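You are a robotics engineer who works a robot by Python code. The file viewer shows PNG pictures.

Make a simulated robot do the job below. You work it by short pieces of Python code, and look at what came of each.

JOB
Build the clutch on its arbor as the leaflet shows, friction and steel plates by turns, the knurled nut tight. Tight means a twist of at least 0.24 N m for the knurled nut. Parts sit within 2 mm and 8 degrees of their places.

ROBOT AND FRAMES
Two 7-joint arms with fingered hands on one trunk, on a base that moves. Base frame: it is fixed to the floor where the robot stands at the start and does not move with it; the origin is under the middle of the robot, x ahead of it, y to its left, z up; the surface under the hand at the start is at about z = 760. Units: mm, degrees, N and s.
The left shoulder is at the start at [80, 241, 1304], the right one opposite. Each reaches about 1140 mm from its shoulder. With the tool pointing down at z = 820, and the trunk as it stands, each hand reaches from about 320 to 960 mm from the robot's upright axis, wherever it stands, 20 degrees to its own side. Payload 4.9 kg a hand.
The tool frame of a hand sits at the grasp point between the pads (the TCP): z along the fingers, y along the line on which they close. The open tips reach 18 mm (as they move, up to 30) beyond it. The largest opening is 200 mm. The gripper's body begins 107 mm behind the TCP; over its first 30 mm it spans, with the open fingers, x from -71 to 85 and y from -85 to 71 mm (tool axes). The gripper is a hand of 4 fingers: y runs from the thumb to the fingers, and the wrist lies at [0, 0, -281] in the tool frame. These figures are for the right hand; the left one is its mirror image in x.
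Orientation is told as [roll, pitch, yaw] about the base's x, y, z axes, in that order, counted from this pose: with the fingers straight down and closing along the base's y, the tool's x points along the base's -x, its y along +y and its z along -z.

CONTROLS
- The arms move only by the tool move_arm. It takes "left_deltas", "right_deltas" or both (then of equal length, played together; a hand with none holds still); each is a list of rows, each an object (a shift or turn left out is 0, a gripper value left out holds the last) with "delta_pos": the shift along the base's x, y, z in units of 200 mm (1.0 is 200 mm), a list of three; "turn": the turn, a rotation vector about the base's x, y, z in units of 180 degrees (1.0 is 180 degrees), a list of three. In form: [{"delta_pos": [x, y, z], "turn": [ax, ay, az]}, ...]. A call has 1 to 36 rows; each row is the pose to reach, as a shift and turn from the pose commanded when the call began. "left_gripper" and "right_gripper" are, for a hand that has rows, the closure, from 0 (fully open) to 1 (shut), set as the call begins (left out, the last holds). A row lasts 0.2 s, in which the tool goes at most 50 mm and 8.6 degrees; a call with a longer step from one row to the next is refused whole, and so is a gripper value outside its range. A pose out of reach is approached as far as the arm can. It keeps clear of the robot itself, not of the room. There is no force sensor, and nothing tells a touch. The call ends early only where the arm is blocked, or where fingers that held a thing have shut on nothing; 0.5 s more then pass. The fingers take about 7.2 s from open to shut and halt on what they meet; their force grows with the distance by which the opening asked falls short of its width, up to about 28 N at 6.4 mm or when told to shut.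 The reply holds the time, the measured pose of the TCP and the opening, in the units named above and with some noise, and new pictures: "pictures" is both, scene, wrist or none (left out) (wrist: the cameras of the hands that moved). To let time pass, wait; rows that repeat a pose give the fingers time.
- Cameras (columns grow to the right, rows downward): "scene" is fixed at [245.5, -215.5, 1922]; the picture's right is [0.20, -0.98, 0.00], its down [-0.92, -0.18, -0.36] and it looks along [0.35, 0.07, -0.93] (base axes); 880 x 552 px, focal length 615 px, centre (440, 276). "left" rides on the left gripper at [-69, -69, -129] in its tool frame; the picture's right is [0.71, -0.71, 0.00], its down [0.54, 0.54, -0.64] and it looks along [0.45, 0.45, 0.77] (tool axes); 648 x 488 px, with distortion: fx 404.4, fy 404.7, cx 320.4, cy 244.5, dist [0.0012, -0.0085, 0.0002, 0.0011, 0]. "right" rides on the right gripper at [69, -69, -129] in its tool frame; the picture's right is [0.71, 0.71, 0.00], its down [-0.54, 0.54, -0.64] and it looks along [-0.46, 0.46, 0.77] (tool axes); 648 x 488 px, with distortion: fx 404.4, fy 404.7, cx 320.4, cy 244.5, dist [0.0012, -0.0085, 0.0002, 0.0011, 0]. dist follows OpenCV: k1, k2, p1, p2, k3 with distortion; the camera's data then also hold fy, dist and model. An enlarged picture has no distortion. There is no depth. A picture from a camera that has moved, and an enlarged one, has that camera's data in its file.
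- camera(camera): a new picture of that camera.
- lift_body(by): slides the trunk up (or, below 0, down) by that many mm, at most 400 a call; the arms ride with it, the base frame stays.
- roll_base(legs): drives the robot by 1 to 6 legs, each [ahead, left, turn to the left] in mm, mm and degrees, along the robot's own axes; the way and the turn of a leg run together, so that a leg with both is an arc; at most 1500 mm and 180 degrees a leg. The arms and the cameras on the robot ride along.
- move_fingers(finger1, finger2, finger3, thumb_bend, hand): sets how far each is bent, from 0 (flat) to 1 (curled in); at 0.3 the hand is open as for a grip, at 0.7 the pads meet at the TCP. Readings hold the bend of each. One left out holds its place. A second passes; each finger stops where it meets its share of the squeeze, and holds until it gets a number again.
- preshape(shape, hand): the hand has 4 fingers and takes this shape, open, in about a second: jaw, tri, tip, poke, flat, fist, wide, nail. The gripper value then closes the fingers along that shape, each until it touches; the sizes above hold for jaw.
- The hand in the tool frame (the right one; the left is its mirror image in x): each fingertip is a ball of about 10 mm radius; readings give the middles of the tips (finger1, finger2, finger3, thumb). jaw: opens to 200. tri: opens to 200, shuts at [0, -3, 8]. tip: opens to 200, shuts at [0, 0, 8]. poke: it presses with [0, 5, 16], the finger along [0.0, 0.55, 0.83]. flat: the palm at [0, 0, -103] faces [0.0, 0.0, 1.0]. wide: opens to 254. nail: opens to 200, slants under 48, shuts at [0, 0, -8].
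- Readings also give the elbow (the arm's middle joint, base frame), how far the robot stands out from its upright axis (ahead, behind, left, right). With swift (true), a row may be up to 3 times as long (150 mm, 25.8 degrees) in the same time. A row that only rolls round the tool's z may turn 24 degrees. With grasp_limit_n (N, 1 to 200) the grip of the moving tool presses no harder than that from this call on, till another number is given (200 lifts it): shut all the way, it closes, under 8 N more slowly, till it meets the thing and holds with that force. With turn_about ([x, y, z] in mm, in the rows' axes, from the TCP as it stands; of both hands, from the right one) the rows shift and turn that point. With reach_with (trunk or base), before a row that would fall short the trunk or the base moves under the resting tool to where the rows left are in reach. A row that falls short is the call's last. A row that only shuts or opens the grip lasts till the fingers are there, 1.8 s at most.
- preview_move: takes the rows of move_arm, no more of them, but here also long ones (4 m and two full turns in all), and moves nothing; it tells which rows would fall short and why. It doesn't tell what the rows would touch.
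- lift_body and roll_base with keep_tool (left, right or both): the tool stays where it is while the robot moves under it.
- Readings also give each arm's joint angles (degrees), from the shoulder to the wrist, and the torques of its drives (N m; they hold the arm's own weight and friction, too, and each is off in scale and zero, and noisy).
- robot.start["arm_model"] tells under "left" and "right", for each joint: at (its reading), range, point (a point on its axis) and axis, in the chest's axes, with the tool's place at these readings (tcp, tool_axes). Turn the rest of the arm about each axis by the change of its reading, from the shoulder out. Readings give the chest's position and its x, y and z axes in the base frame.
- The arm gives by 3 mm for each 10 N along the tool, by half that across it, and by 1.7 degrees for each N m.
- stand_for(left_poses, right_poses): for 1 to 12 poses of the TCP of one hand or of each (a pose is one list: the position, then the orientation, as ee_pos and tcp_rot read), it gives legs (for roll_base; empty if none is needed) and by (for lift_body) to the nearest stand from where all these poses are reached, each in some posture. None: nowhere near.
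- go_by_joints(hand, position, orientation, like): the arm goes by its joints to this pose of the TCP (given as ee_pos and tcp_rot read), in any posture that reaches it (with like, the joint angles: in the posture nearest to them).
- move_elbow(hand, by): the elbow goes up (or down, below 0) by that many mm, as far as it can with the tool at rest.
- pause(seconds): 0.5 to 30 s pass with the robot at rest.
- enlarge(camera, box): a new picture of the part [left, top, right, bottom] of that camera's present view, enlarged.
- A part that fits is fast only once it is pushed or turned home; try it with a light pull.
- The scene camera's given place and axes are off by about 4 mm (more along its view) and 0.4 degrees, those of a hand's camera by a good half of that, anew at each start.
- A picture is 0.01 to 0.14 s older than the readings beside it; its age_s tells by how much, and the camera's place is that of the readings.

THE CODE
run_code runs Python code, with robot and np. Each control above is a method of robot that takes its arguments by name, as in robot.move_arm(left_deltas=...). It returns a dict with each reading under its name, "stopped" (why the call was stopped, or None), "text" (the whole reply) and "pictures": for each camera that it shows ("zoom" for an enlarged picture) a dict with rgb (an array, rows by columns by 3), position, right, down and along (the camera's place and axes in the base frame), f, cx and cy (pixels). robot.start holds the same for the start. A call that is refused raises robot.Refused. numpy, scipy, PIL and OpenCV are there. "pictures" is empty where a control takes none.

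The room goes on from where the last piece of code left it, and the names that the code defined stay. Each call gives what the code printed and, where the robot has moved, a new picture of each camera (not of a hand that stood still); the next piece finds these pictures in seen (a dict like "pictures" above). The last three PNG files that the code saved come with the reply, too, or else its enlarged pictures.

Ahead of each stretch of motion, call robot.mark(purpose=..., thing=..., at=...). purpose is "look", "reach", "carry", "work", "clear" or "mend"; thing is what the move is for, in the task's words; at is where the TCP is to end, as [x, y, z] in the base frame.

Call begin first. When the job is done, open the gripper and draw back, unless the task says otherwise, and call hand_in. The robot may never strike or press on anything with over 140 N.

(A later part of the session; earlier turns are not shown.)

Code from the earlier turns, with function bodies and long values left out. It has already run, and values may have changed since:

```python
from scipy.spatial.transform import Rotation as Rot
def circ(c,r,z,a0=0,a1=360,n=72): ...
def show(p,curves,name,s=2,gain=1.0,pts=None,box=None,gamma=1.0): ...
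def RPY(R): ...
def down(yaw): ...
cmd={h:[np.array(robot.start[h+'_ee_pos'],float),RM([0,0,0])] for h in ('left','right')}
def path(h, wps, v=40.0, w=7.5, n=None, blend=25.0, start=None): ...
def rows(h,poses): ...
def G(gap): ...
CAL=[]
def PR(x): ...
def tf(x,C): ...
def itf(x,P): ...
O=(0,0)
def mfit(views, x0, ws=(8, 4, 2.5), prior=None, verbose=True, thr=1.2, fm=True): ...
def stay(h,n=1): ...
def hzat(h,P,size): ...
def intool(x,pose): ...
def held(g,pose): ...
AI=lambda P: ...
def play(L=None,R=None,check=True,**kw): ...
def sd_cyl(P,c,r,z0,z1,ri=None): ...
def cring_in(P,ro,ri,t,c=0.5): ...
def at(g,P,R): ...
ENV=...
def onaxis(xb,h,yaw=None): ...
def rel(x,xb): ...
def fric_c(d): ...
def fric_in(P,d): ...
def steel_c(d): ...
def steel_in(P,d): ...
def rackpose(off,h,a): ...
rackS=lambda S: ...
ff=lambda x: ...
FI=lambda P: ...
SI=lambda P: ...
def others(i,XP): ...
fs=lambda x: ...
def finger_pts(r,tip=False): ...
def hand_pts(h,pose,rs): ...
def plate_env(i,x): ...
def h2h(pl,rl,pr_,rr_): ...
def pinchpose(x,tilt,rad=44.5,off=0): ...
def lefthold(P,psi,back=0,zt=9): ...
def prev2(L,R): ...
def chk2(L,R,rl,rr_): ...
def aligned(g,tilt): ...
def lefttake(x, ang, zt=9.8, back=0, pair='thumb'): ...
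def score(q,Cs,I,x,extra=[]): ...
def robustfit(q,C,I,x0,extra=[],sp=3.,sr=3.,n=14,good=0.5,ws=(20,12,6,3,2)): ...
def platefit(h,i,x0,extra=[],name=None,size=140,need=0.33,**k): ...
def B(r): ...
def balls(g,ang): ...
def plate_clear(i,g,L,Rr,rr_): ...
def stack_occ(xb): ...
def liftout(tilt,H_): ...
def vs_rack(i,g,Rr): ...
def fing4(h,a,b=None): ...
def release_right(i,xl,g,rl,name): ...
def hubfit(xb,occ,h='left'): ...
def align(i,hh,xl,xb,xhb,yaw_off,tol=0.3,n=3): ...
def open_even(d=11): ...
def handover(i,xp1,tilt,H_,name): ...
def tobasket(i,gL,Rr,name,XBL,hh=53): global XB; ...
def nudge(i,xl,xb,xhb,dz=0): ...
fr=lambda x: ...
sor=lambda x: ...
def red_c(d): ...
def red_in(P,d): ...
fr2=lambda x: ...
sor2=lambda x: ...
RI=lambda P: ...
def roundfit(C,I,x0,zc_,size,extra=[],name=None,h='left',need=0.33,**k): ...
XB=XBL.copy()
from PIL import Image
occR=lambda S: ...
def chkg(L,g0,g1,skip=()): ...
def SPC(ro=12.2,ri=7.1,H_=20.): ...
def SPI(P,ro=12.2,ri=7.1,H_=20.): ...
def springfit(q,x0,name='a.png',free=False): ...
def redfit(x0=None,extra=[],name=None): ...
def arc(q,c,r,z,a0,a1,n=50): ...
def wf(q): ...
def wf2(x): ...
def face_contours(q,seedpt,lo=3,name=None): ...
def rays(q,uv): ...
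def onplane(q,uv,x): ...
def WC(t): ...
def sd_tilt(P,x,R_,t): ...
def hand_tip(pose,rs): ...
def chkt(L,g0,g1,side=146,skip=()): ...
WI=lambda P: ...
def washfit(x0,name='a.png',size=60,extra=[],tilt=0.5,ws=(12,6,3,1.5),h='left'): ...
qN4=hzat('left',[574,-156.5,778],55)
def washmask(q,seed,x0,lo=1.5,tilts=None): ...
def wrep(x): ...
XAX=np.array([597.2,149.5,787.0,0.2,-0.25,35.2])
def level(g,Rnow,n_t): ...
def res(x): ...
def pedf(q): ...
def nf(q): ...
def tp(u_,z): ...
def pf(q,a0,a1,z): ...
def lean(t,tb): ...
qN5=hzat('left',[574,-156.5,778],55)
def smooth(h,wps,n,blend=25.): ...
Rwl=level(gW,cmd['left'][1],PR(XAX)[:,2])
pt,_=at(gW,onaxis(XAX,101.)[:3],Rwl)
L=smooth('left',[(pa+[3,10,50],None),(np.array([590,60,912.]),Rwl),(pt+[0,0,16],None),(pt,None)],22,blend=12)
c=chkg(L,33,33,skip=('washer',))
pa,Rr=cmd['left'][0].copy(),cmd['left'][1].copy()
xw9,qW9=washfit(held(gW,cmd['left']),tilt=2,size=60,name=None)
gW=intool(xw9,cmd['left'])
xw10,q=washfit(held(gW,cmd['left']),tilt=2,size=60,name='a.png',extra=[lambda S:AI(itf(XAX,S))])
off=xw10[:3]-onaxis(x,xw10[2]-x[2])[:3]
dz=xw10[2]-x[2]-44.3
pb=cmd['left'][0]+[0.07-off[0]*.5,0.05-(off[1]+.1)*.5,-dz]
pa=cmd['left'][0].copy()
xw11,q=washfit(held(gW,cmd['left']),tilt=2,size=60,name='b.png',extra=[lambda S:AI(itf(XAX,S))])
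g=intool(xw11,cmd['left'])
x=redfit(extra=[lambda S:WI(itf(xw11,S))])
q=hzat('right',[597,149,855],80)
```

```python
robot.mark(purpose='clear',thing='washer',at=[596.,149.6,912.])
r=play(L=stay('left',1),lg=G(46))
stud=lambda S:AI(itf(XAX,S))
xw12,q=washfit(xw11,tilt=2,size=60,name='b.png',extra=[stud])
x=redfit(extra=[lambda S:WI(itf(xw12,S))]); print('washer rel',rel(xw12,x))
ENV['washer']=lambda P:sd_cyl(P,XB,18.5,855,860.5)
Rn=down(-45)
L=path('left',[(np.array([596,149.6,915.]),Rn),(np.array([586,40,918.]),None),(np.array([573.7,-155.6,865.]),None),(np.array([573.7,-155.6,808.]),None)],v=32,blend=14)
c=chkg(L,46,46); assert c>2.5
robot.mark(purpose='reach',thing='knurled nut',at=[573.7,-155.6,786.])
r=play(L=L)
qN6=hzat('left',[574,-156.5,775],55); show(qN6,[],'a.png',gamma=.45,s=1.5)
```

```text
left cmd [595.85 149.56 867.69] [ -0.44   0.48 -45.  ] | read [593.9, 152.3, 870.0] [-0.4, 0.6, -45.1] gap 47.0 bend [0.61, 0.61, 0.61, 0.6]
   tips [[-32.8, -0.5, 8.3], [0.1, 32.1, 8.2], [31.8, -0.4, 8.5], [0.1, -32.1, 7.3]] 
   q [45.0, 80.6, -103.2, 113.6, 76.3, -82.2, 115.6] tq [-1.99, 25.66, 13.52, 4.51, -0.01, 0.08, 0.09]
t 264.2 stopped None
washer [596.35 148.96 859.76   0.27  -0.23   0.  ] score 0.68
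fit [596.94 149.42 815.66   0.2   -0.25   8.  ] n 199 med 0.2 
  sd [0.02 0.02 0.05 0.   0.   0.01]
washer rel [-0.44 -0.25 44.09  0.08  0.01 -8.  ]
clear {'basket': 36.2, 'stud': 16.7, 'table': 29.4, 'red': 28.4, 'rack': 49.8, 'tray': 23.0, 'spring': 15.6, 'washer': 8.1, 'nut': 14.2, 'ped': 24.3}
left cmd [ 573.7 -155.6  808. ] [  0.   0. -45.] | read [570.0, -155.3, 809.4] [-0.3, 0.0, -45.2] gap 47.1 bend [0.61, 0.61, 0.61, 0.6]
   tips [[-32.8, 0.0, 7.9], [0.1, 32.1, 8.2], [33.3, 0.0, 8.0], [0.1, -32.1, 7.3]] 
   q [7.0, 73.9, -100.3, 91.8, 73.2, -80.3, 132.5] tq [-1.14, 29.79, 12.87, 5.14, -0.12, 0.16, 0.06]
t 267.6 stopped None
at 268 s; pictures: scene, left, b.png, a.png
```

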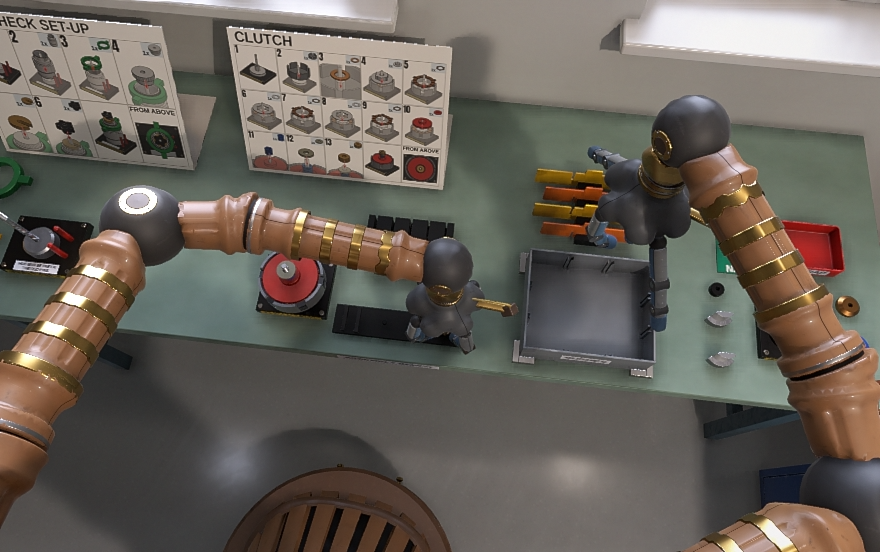

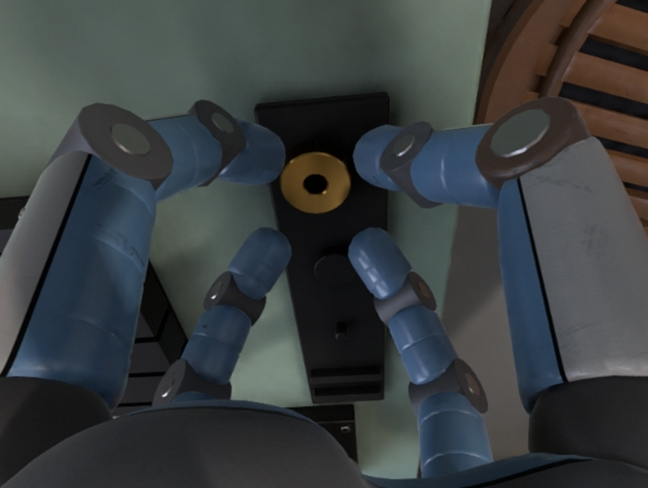

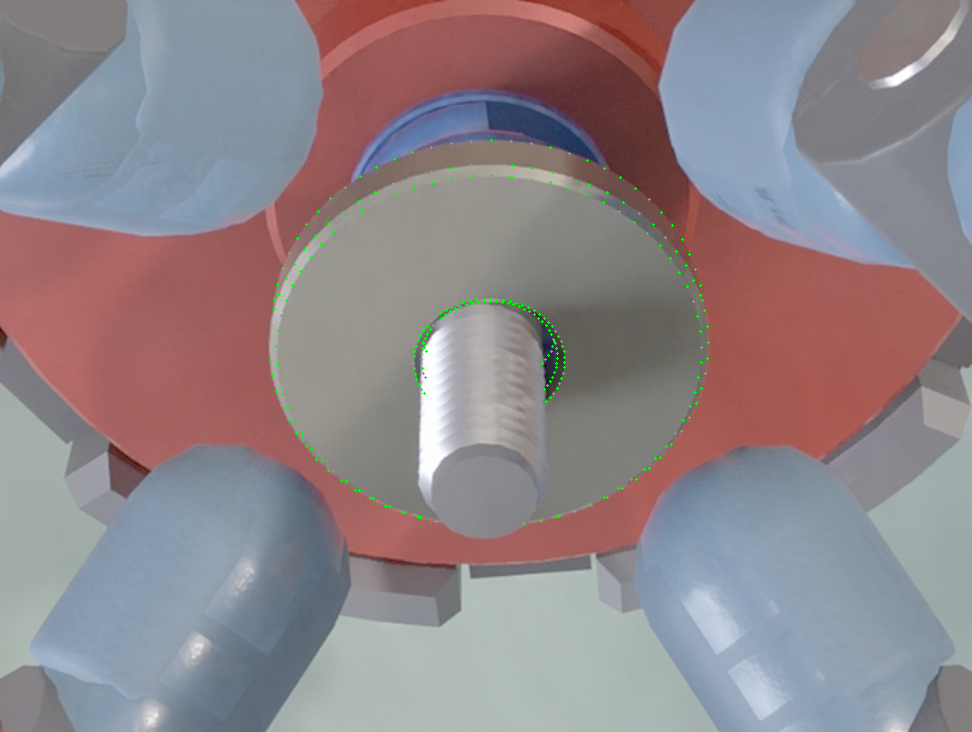

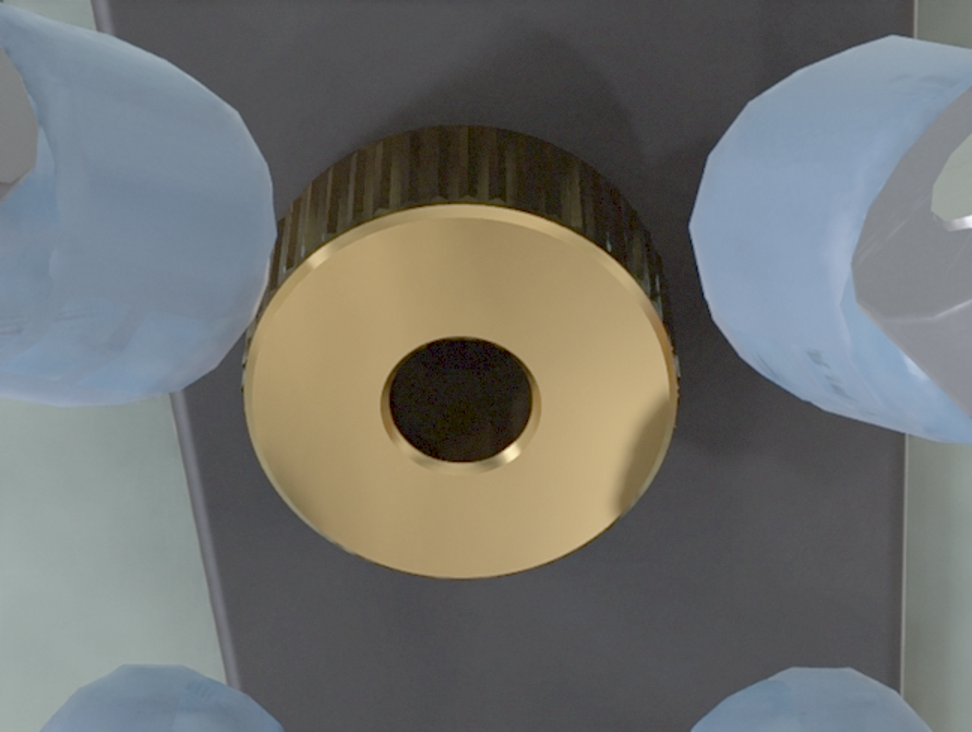

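```python
def ncurves(q,x,ro=16.,ri=5.3,c=.6,Hn=14.,rk=16.3,side=True):
    cam=itf(x,np.array(q['position'],float)); a=np.degrees(np.arctan2(cam[1],cam[0]))
    C=[circ(O,ro,-c,a-105,a+105,50),circ(O,ro-c,0,a-70,a+70,24),circ(O,ri+c,0,a-60,a+60,16),circ(O,ri,-c,a+80,a+280,26),circ(O,ro,-c,a+110,a+250,36)]
    if side: C.append(circ(O,rk,-Hn+.8,a-50,a+50,16))
    return [tf(x,k) for k in C]
f=lambda q,i:(lambda x:ncurves(q,np.r_[x[3*i:3*i+3],.15,-.2,0],ri=x[9],c=x[10],Hn=x[11]))
x0=np.r_[575,-156.5,779, 574,-156,779.5, 573.7,-156.3,778.6, 5.3,.6,14]
xx=mfit([(q,f(q,i),lambda x:[]) for i,q in enumerate((qN6,qN5,qN4))],x0,ws=(20,12,6,3,2),prior=lambda x:[(x[10]-.6)*40,(x[9]-5.3)*20,(x[11]-14)*2])
show(qN6,f(qN6,0)(xx),'a.png',gamma=.45,s=1.5); show(qN5,f(qN5,1)(xx),'b.png',gamma=.45,s=1.5)
```

```text
fit [ 575.91 -155.88  779.02  573.93 -155.96  779.07  573.67 -156.29  778.06    5.33    0.     12.71] n 467 med 0.12 
  sd [0.01 0.03 0.06 0.   0.01 0.04 0.01 0.01 0.04 0.   0.   0.03]
at 268 s; pictures: a.png, b.png
```

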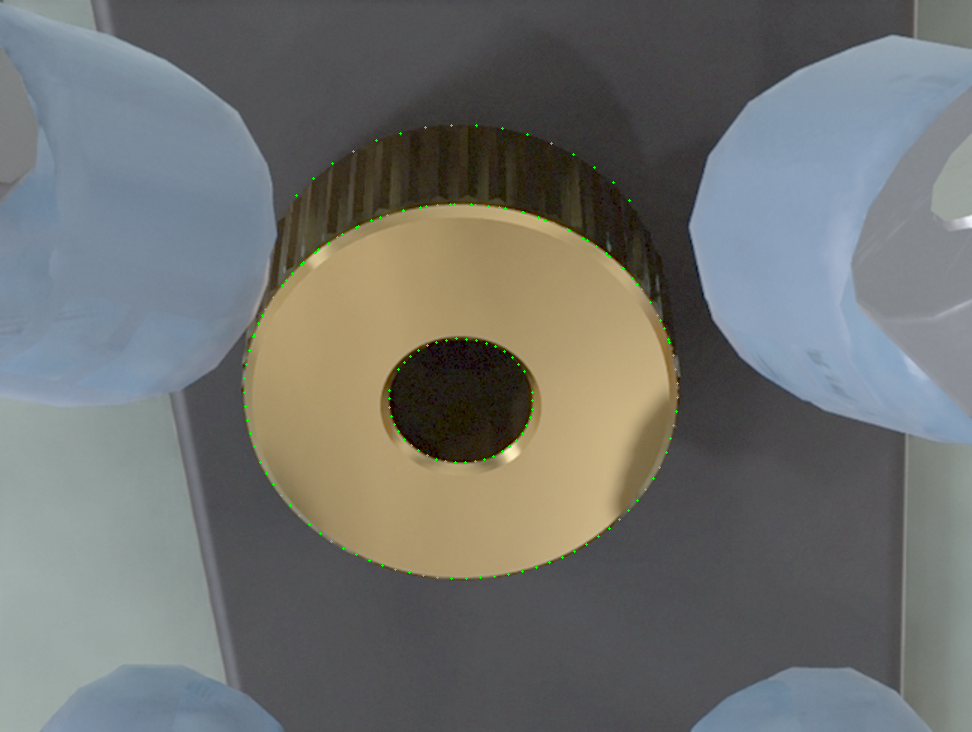

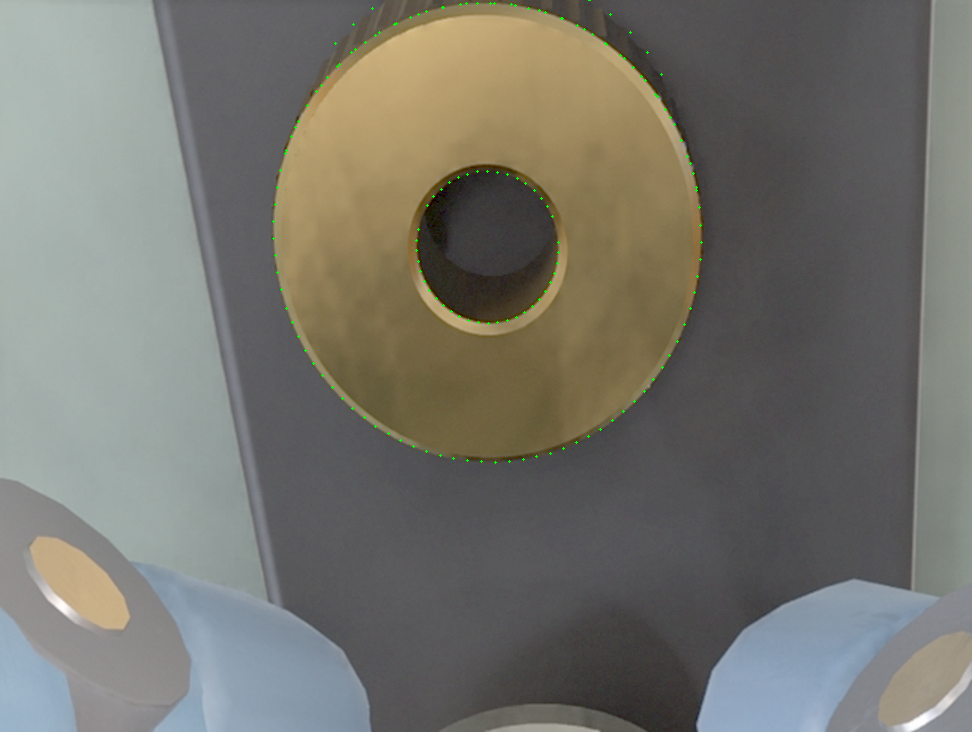

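```python
def NC(q,x,side=True,hole=True):
    cam=itf(x,np.array(q['position'],float)); a=np.degrees(np.arctan2(cam[1],cam[0]))
    C=[circ(O,16.,0,a-180,a+176,90)]
    if hole: C.append(circ(O,5.33,0,a-180,a+171,40))
    if side: C.append(circ(O,16.3,-11.9,a-45,a+45,16))
    return [tf(x,k) for k in C]
NI=lambda P:cring_in(P+np.array([0,0,13.4]),16.,5.33,14,.6)
def nutfit(x0,name='a.png',size=50,tilt=1.,ws=(16,10,5,2.5,1.5),extra=[],side=False,h='left',verbose=True):
    x0=np.array(x0,float); q=hzat(h,x0[:3]-[0,0,3],size)
    x=mfit([(q,lambda x:NC(q,x,side),lambda x:extra)],x0,ws=ws,prior=lambda x:[(x[5]-x0[5])*20,(x[3]-x0[3])*tilt,(x[4]-x0[4])*tilt],verbose=verbose)
    if name: show(q,NC(q,x),name,gamma=.5,s=1.5)
    return x,q
xn1=np.r_[xx[:3],.15,-.2,0]
pg=np.r_[xn1[0]-.5,xn1[1]-.3,786.7]-Rn@np.array([-0.9,-0.1,0])
L=[(pg+[0,0,d],Rn) for d in (17,10,4.5,1.2,0)]
ENV['nut']=lambda P:sd_cyl(P,(575.4,-156.2),16.3,765,779.5); chkg(L,46,46)
r=play(L=L)
xn2,q=nutfit(xn1,side=True); print(intool(xn2,cmd['left'])[0])
```

```text
clear {'table': 8.1, 'rack': 44.0, 'tray': 1.7, 'box': 57.1, 'nut': 5.3, 'ped': 12.4}
left cmd [ 574.84 -155.48  786.7 ] [  0.   0. -45.] | read [572.1, -153.3, 788.5] [-0.3, -0.1, -45.2] gap 47.1 bend [0.61, 0.61, 0.61, 0.6]
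   tips [[-32.8, 0.0, 7.9], [0.1, 32.1, 8.2], [33.3, 0.0, 8.0], [0.1, -32.1, 7.3]] 
   q [6.6, 72.8, -101.6, 90.1, 72.3, -78.6, 131.9] tq [-2.0, 29.37, 13.83, 5.34, -0.2, 0.18, 0.01]
t 268.9 stopped None
fit [ 575.27 -156.15  778.98    0.03   -0.38    0.  ] n 131 med 0.19 
  sd [0.01 0.04 0.06 0.06 0.07 0.01]
[-0.77 -0.17  7.72]
at 269 s; pictures: scene, left, a.png
```

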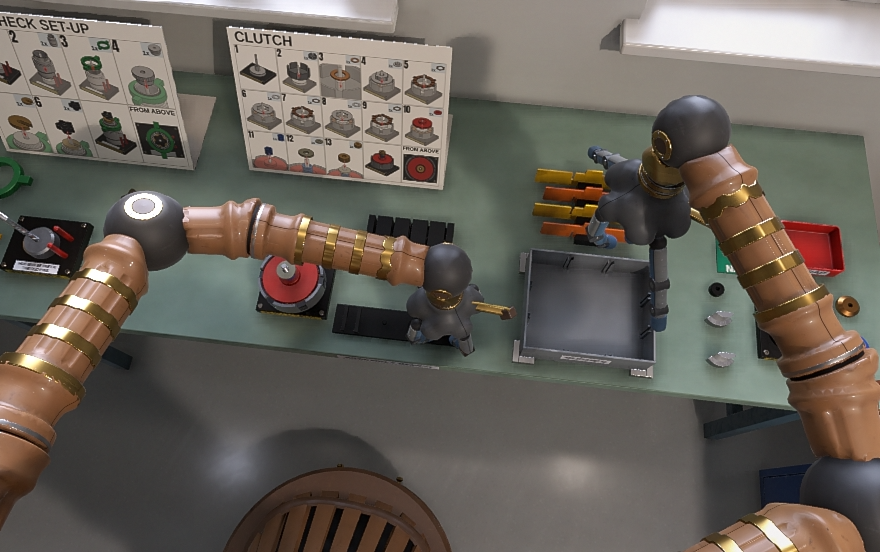

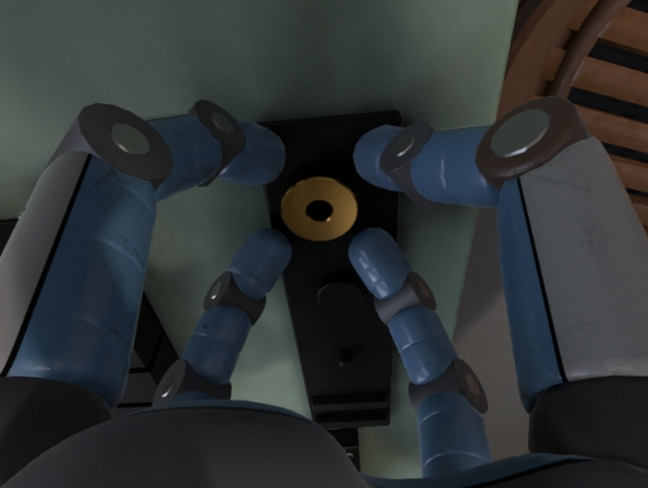

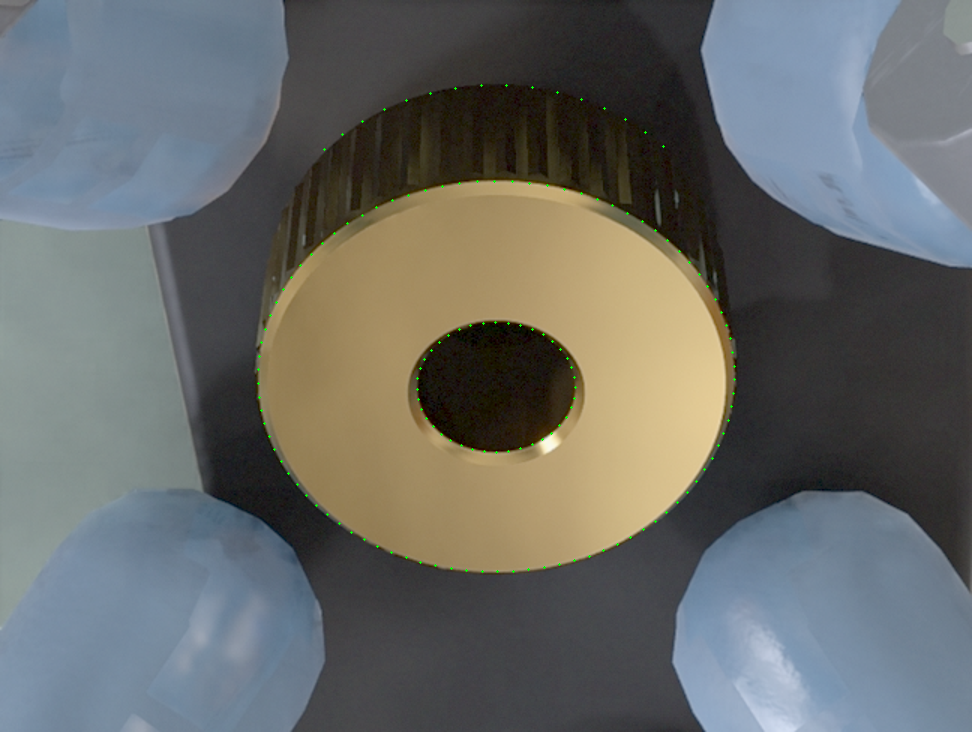

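```python
pg2=cmd['left'][0]+[0,0,-0.4]
r=play(L=[(pg2,Rn)]*4,lg=G(23),grasp_limit_n=12)
xn3,q=nutfit(xn2,name='b.png'); g=intool(xn3,cmd['left']); print(g[0])
assert g[0][2]<9 and max(abs(xn3[3]),abs(xn3[4]))<5
robot.mark(purpose='carry',thing='knurled nut',at=[597.,149.5,897.])
r=play(L=[(pg2+[0,0,d],Rn) for d in (2,5.5,8)])
xn4,q=nutfit(held(g,cmd['left'])); gN=intool(xn4,cmd['left']); print(gN[0])
```

```text
left cmd [ 574.84 -155.48  786.3 ] [  0.   0. -45.] | read [573.1, -154.6, 787.0] [-0.3, -0.1, -45.2] gap 32.9 bend [0.66, 0.66, 0.65, 0.63]
   tips [[-23.0, 0.2, 7.1], [-0.4, 23.5, 5.4], [23.0, 0.8, 7.5], [0.2, -23.4, 7.2]] 
   q [6.6, 72.7, -101.6, 89.9, 72.3, -78.5, 131.7] tq [-1.77, 30.0, 13.51, 5.25, -0.08, 0.12, 0.04]
t 270.7 stopped None
fit [ 575.22 -155.48  777.46    2.22    0.74    0.  ] n 66 med 0.31 
  sd [0.02 0.11 0.15 0.14 0.32 0.02]
[-0.27  0.27  8.84]
left cmd [ 574.84 -155.48  794.3 ] [  0.   0. -45.] | read [572.8, -153.5, 795.3] [-0.3, -0.1, -45.2] gap 32.9 bend [0.66, 0.66, 0.65, 0.63]
   tips [[-23.0, 0.2, 7.1], [-0.4, 23.5, 5.4], [23.0, 0.8, 7.5], [0.2, -23.4, 7.2]] 
   q [6.8, 73.1, -101.1, 90.5, 72.6, -79.1, 131.9] tq [-2.27, 29.48, 13.87, 4.85, -0.03, 0.1, 0.02]
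t 271.6 stopped None
fit [ 575.2  -155.29  785.17    2.49    0.72    0.  ] n 64 med 0.32 
  sd [0.02 0.13 0.18 0.16 0.29 0.02]
[-0.12  0.39  9.13]
at 272 s; pictures: scene, left, b.png, a.png
```

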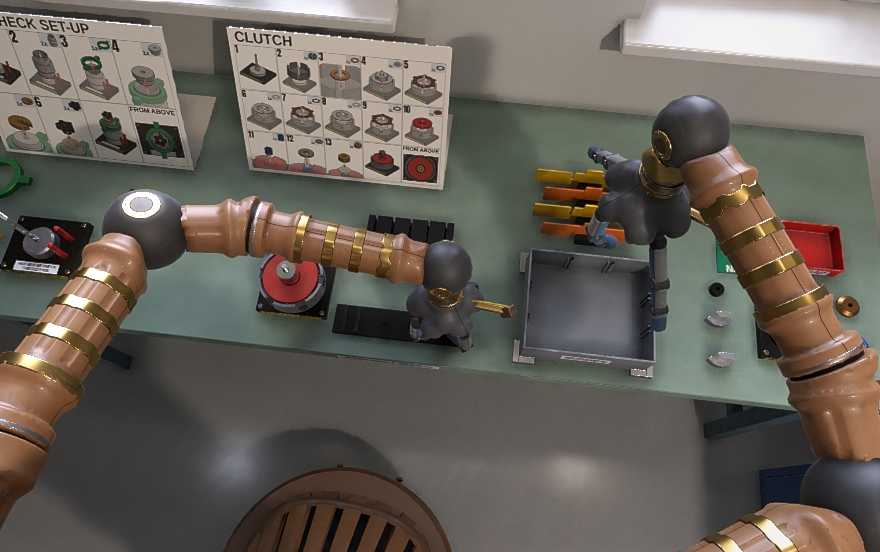

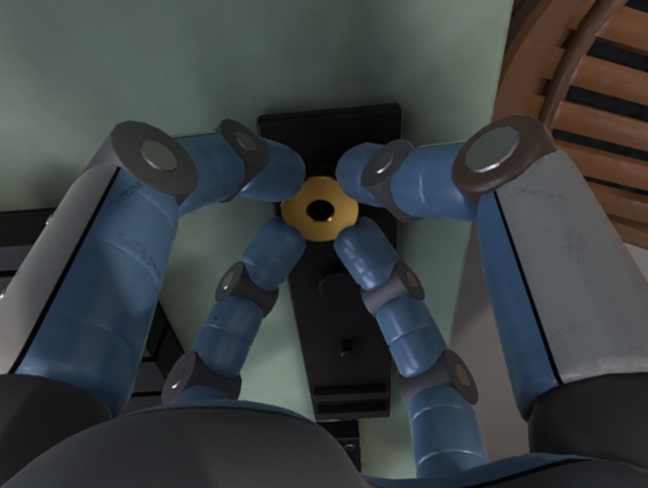

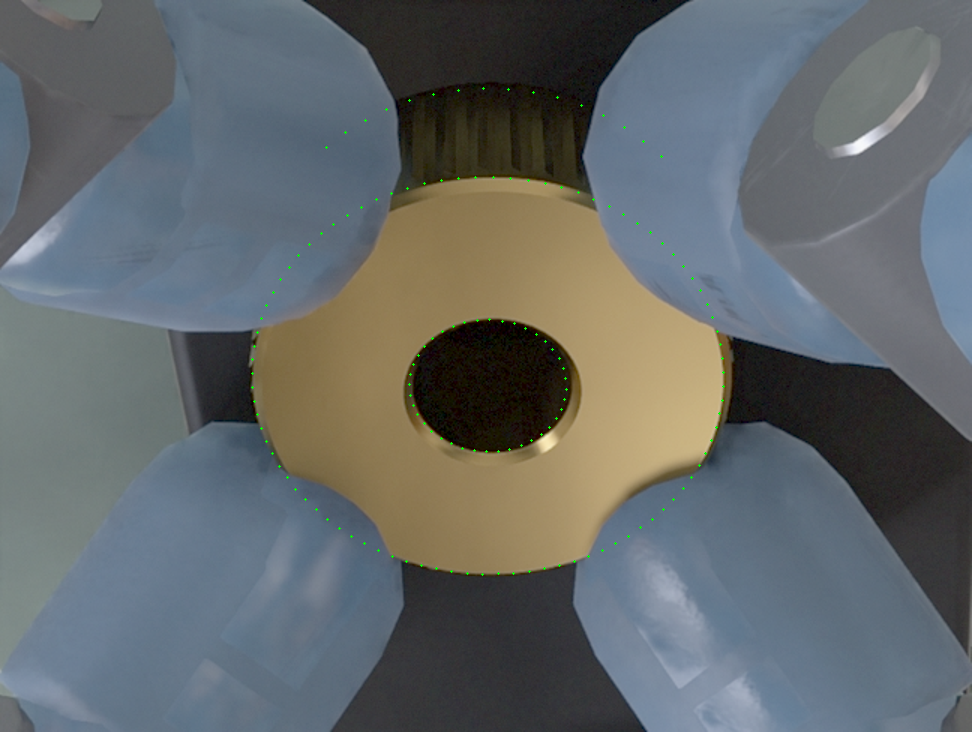

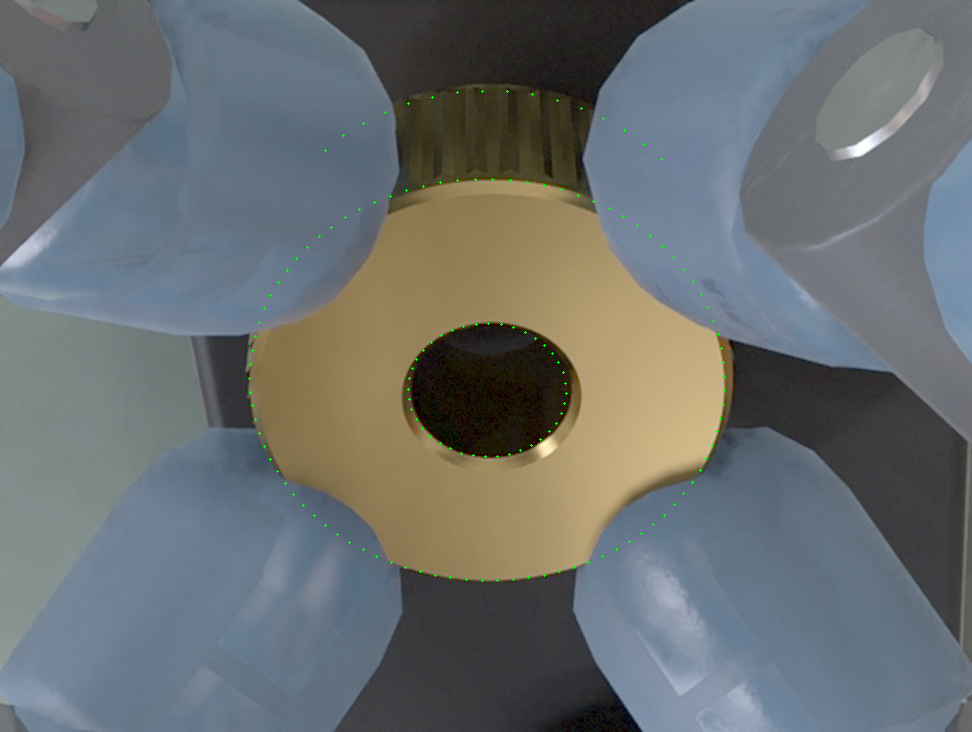

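```python
def NC(q,x,side=True,hole=True):
    cam=itf(x,np.array(q['position'],float)); a=np.degrees(np.arctan2(cam[1],cam[0]))
    C=[circ(O,16.,0,a-60,a+60,40),circ(O,16.,0,a+140,a+220,26),circ(O,15.4,.6,a+65,a+130,20),circ(O,15.4,.6,a-130,a-65,20),circ(O,15.4,.6,a-40,a+40,16)]
    if hole: C+=[circ(O,5.33,0,a+60,a+300,44),circ(O,5.93,.6,a-35,a+35,10)]
    if side: C.append(circ(O,16.3,-11.9,a-40,a+40,30))
    return [tf(x,k) for k in C]
g0=(np.array([-0.8,-0.15,7.3]),Rn.T@PR(xn2))
xn4,q=nutfit(held(g0,cmd['left']),side=True,ws=(5,3,2,1.5)); gN=intool(xn4,cmd['left']); print(gN[0],gN[1][:,2])
nA=PR(XAX)[:,2]
def Rax(yaw): return Rot.from_rotvec(np.radians([XAX[3],XAX[4],0])).as_matrix()@down(yaw)
Y0=4.
pa=cmd['left'][0].copy()
pt,_=at(gN,onaxis(XAX,90+13.4+6)[:3],Rax(Y0)); print(pt)
Lc=smooth('left',[(pa+[3,15,55],None),(np.array([590,50,921.]),Rax(-18)),(pt+[0,0,16],Rax(Y0)),(pt,None)],24,blend=12)
c=chkg(Lc,30,30,skip=('nut',))
print(np.array([itf(XAX,held(gN,q)[:3]) for q in Lc])[-7:])
print(robot.preview_move(left_deltas=rows('left',Lc))['text'])
Lp=[Lc[8],Lc[14],Lc[-1]]+[(pt-[0,0,8],Rax(Y0-a)) for a in (80,160,240,300,325,332,340)]
print(robot.preview_move(left_deltas=rows('left',Lp))['text'])
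chkg([(pt-[0,0,22],Rax(a)) for a in range(0,360,15)],44,44,skip=('nut',))
```

```text
fit [ 574.9  -157.12  787.88    0.47   -0.76    0.  ] n 130 med 0.18 
  sd [0.01 0.04 0.06 0.05 0.11 0.01]
[-1.2  -1.11  6.42] [ 0.   -0.02 -1.  ]
[595.42 150.12 902.81]
clear {'basket': 56.3, 'stud': 13.3, 'table': 18.1, 'red': 46.5, 'rack': 50.7, 'tray': 11.7, 'spring': 28.5, 'washer': 22.8, 'ped': 19.0}
[[-16.35 -20.66 126.07]
 [ -7.61  -9.67 125.71]
 [ -2.9   -3.73 123.09]
 [ -0.47  -0.66 118.91]
 [  0.03   0.   114.74]
 [  0.01   0.   111.75]
 [  0.    -0.   109.4 ]]
every row is in reach
left fingertips at the last pose, as now bent (base frame): [[616.0, 154.0, 897.0], [592.0, 175.0, 898.0], [571.0, 150.0, 897.0], [595.0, 129.0, 897.0]]
left hand would fall short: row 6, 7, 8, 9 (row 6: joint 6, 7 at its end (1 is at the shoulder); short by 1.0 mm and 98.0 degrees; another posture of the arm reaches the last pose; with reach_with the robot looks for a place from which the rows are in reach)
left fingertips at the last pose, as now bent (base frame): [[615.0, 161.0, 890.0], [584.0, 173.0, 890.0], [573.0, 143.0, 889.0], [603.0, 131.0, 889.0]]
clear {'basket': 34.2, 'stud': 15.0, 'red': 26.2, 'spring': 13.2, 'washer': 5.7}
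at 272 s; pictures: scene, a.png
```

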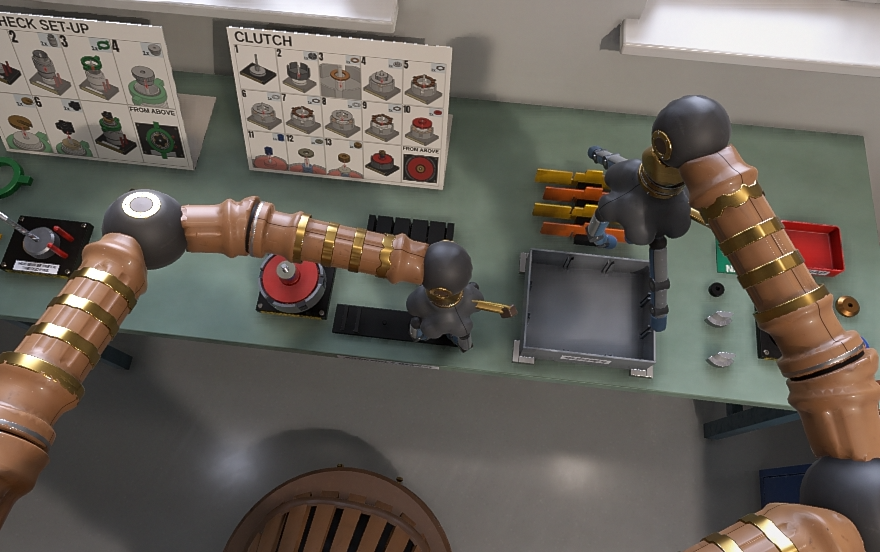

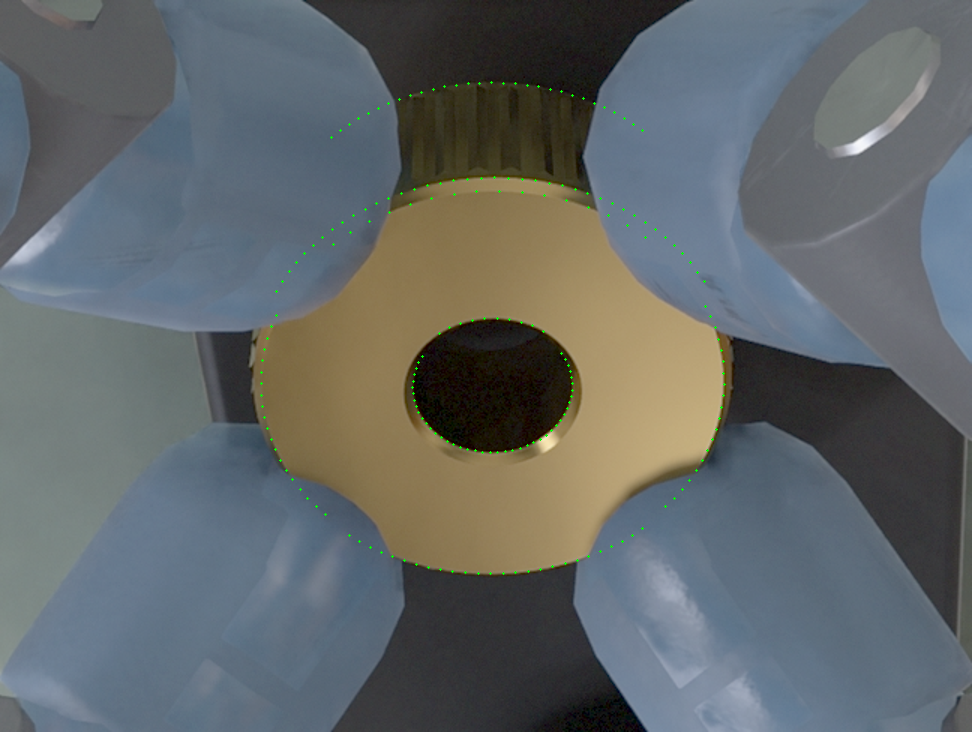

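```python
def NC2(q,x,P,side=True):
    rf,c,ri,rk_z=P
    cam=itf(x,np.array(q['position'],float)); a=np.degrees(np.arctan2(cam[1],cam[0]))
    C=[circ(O,16.,0,a-60,a+60,40),circ(O,16.,0,a+140,a+220,26),circ(O,rf,c,a+65,a+130,20),circ(O,rf,c,a-130,a-65,20),circ(O,rf,c,a-40,a+40,16),circ(O,ri,0,a+60,a+300,44),circ(O,16.3,-rk_z,a-40,a+40,30),circ(O,16.,0,a+62,a+100,14),circ(O,16.,0,a-100,a-62,14)]
    return [tf(x,k) for k in C]
f=lambda q,i:(lambda x:NC2(q,np.r_[x[3*i:3*i+3],x[13:15],0],x[9:13]))
xx2=mfit([(q,f(q,i),lambda x:[]) for i,q in enumerate((qN6,qN5,qN4))],np.r_[xx[:9],15.4,.6,5.33,11.9,.15,-.2],ws=(3,2,1.5,1.5),thr=0.8)
show(qN6,f(qN6,0)(xx2),'a.png',gamma=.45,s=1.5)
A=[];b=[]
for h_,c_,x_,p_,r_ in CAL:
    if h_=='left' and np.linalg.norm(x_[:3]-XB[:3])<3:
        print(RPY(c_[1]).round(0),c_[0].round(0),x_[:3]); A.append(np.c_[np.eye(2),c_[1][:2,:2]]); b.append(x_[:2])
print(np.linalg.lstsq(np.vstack(A),np.concatenate(b),rcond=None)[0])
am=robot.start['arm_model']['left']; print(am)
def roll_rows(ang,dz,n=None,dxy=(0,0)):
    n=n or int(np.ceil(abs(ang)/23.5+0.9)); sp=np.ones(n)
    if n>=3: sp[0]=.6; sp[-1]=.5
    s=np.cumsum(sp)/sp.sum(); up=-cmd['left'][1][:,2]
    return [{'delta_pos':[float(v) for v in (up*dz+np.r_[dxy,0])*t/200],'turn':[float(v) for v in up*ang*t/180]} for t in s]
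base=rows('left',[Lc[8],Lc[14],Lc[-1]])
ex_=[{'delta_pos':base[-1]['delta_pos'],'turn':[0,0,(49-a)/180]} for a in (80,160,240,300,320,326,332,338,344)]
print(robot.preview_move(left_deltas=base+ex_)['text'])
```

```text
fit [ 575.91 -155.92  779.06  573.93 -155.97  779.07  573.67 -156.29  778.07   15.37    0.69    5.33   11.88   -0.01   -0.31] n 615 med 0.12 
  sd [0.   0.03 0.05 0.   0.01 0.04 0.01 0.01 0.04 0.   0.02 0.   0.03 0.05 0.04]
[  3.  -0. -55.] [542.  25. 873.] [597.34 149.5  788.24]
[  3.   0. -55.] [598. 147. 900.] [596.62 149.34 787.72]
[  3.   0. -55.] [597. 146. 844.] [596.86 148.94 787.22]
[ -0.  -0. -55.] [596. 149. 914.] [597.85 149.86 787.43]
[ -0.  -0. -55.] [597. 150. 847.] [596.44 149.16 787.67]
[ -0.  -0. -55.] [596. 149. 837.] [596.34 149.09 788.52]
[ -0.  -0. -55.] [596. 149. 865.] [596.45 149.92 788.24]
[  0.   0. -57.] [596. 150. 850.] [597.28 148.99 788.01]
[  0.   0. -57.] [596. 150. 850.] [597.33 149.12 787.78]
[  2.  -1. -27.] [594. 148. 851.] [597.99 150.34 787.47]
[ -0.  -0. -60.] [597. 150. 889.] [596.62 148.75 787.07]
[ -0.  -0. -60.] [597. 150. 827.] [596.56 149.05 786.66]
[ -0.  -0. -60.] [597. 150. 905.] [597.54 149.28 787.27]
[  0.   0. -45.] [596. 149. 905.] [597.41 150.01 786.83]
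[595.04 151.62  -3.02   0.29]
{'at': [51.18, 75.23, -65.27, 96.49, 76.57, -115.38, 128.96], 'range': [[-107.0, 107.0], [-66.0, 124.0], [-147.0, 147.0], [2.0, 147.0], [-164.0, 164.0], [-115.0, 115.0], [-172.0, 172.0]], 'point': [[73.9, 242.3, 110.6], [74.4, 242.2, 0.2], [155.9, 343.2, -33.7], [377.9, 558.9, -96.0], [498.9, 512.6, -47.1], [695.2, 353.2, 74.8], [695.7, 353.1, 4.8]], 'axis': [[-0.0043, 0.0009, 1.0], [0.7792, -0.6268, 0.0039], [-0.6072, -0.7532, 0.253], [0.1847, -0.4435, -0.8771], [-0.6993, 0.5678, -0.4343], [-0.6288, -0.7775, -0.0041], [-0.0075, 0.0008, 1.0]], 'slides': [False, False, False, False, False, False, False], 'tcp': [697.3, 353.0, -205.9], 'tool_axes': [[-1.0, 0.0, -0.0075], [0.0, 1.0, -0.0008], [0.0075, -0.0008, -1.0]]}
left hand would fall short: row 12 (row 12: joint 7 at its end (1 is at the shoulder); short by 0.0 mm and 5.0 degrees; another posture of the arm reaches the last pose; with reach_with the robot looks for a place from which the rows are in reach)
left fingertips at the last pose, as now bent (base frame): [[615.0, 160.0, 897.0], [586.0, 174.0, 898.0], [572.0, 144.0, 897.0], [601.0, 130.0, 897.0]]
at 272 s; pictures: scene, a.png
```

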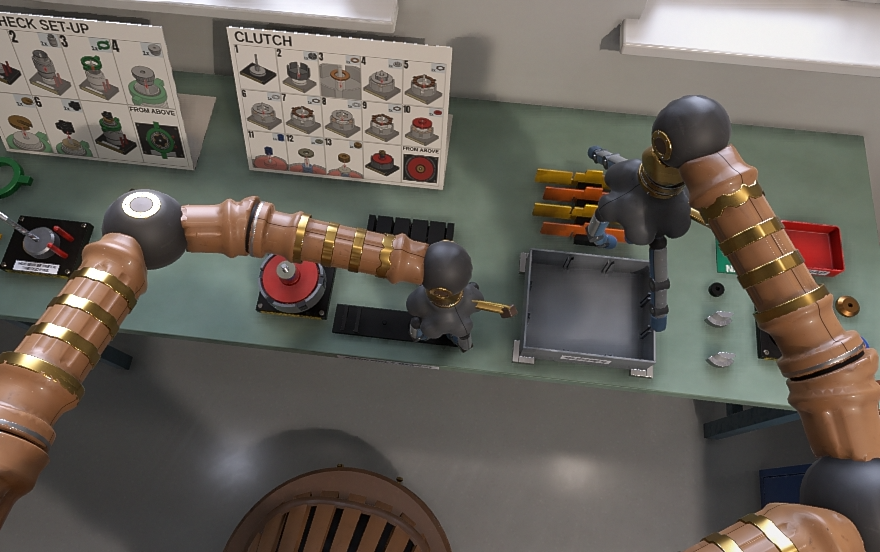

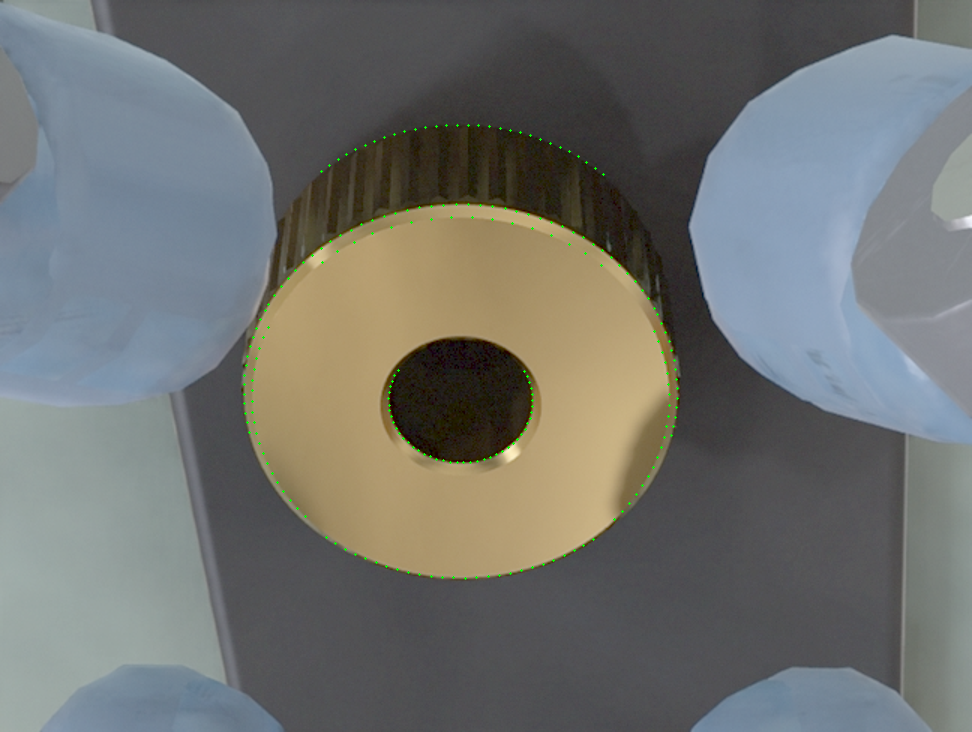

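```python
NP=xx2[9:13].copy()
def NC(q,x,side=True,hole=True): return NC2(q,x,NP)
xn4,q=nutfit(held(g0,cmd['left']),ws=(4,3,2,1.5),name=None); gN=intool(xn4,cmd['left']); print(gN[0],gN[1][:,2])
r=play(L=Lc)
xn5,q=nutfit(held(gN,cmd['left']),ws=(6,4,3,2,1.5)); gN=intool(xn5,cmd['left']); print(gN[0],gN[1][:,2])
occW=lambda S:cring_in(S-np.array([596.6,149.2,855]),18.5,0,5)
x=redfit(extra=[lambda S:NI(itf(xn5,S)),occW],name='b.png')
print('nut rel plate',rel(xn5,x),'offset',xn5[:3]-onaxis(x,xn5[2]-x[2])[:3])
q=hzat('right',[597,149,875],80); Image.fromarray(q['rgb']).save('c.png')
```

```text
fit [ 575.15 -157.26  788.15   -0.14    3.75    0.  ] n 99 med 0.42 
  sd [0.03 0.08 0.12 0.2  0.51 0.03]
[-1.48 -1.04  6.15] [-0.04  0.05 -1.  ]
left cmd [595.42 150.12 902.81] [ 0.18 -0.26  4.  ] | read [592.5, 152.8, 904.5] [0.1, -0.2, 3.8] gap 33.1 bend [0.66, 0.66, 0.65, 0.63]
   tips [[-23.2, 0.6, 5.4], [-0.4, 23.5, 5.4], [23.0, 0.8, 7.5], [-0.3, -23.8, 5.6]] 
   q [46.2, 79.3, -98.1, 115.9, 76.4, -87.4, 164.6] tq [-2.23, 25.67, 13.76, 4.1, -0.27, 0.18, 0.03]
t 276.9 stopped None
fit [596.59 149.36 896.23   1.32  -0.33  49.  ] n 146 med 0.23 
  sd [0.03 0.03 0.06 0.11 0.11 0.02]
[-1.08 -0.87  6.59] [ 0.   -0.02 -1.  ]
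fit [598.06 150.18 816.33   0.2   -0.25   8.  ] n 198 med 0.18 
  sd [0.02 0.02 0.07 0.   0.   0.01]
nut rel plate [-1.19 -0.39 79.91  1.09 -0.24 41.  ] offset [-1.13 -0.55  0.  ]
at 277 s; pictures: scene, left, a.png, b.png, c.png
```

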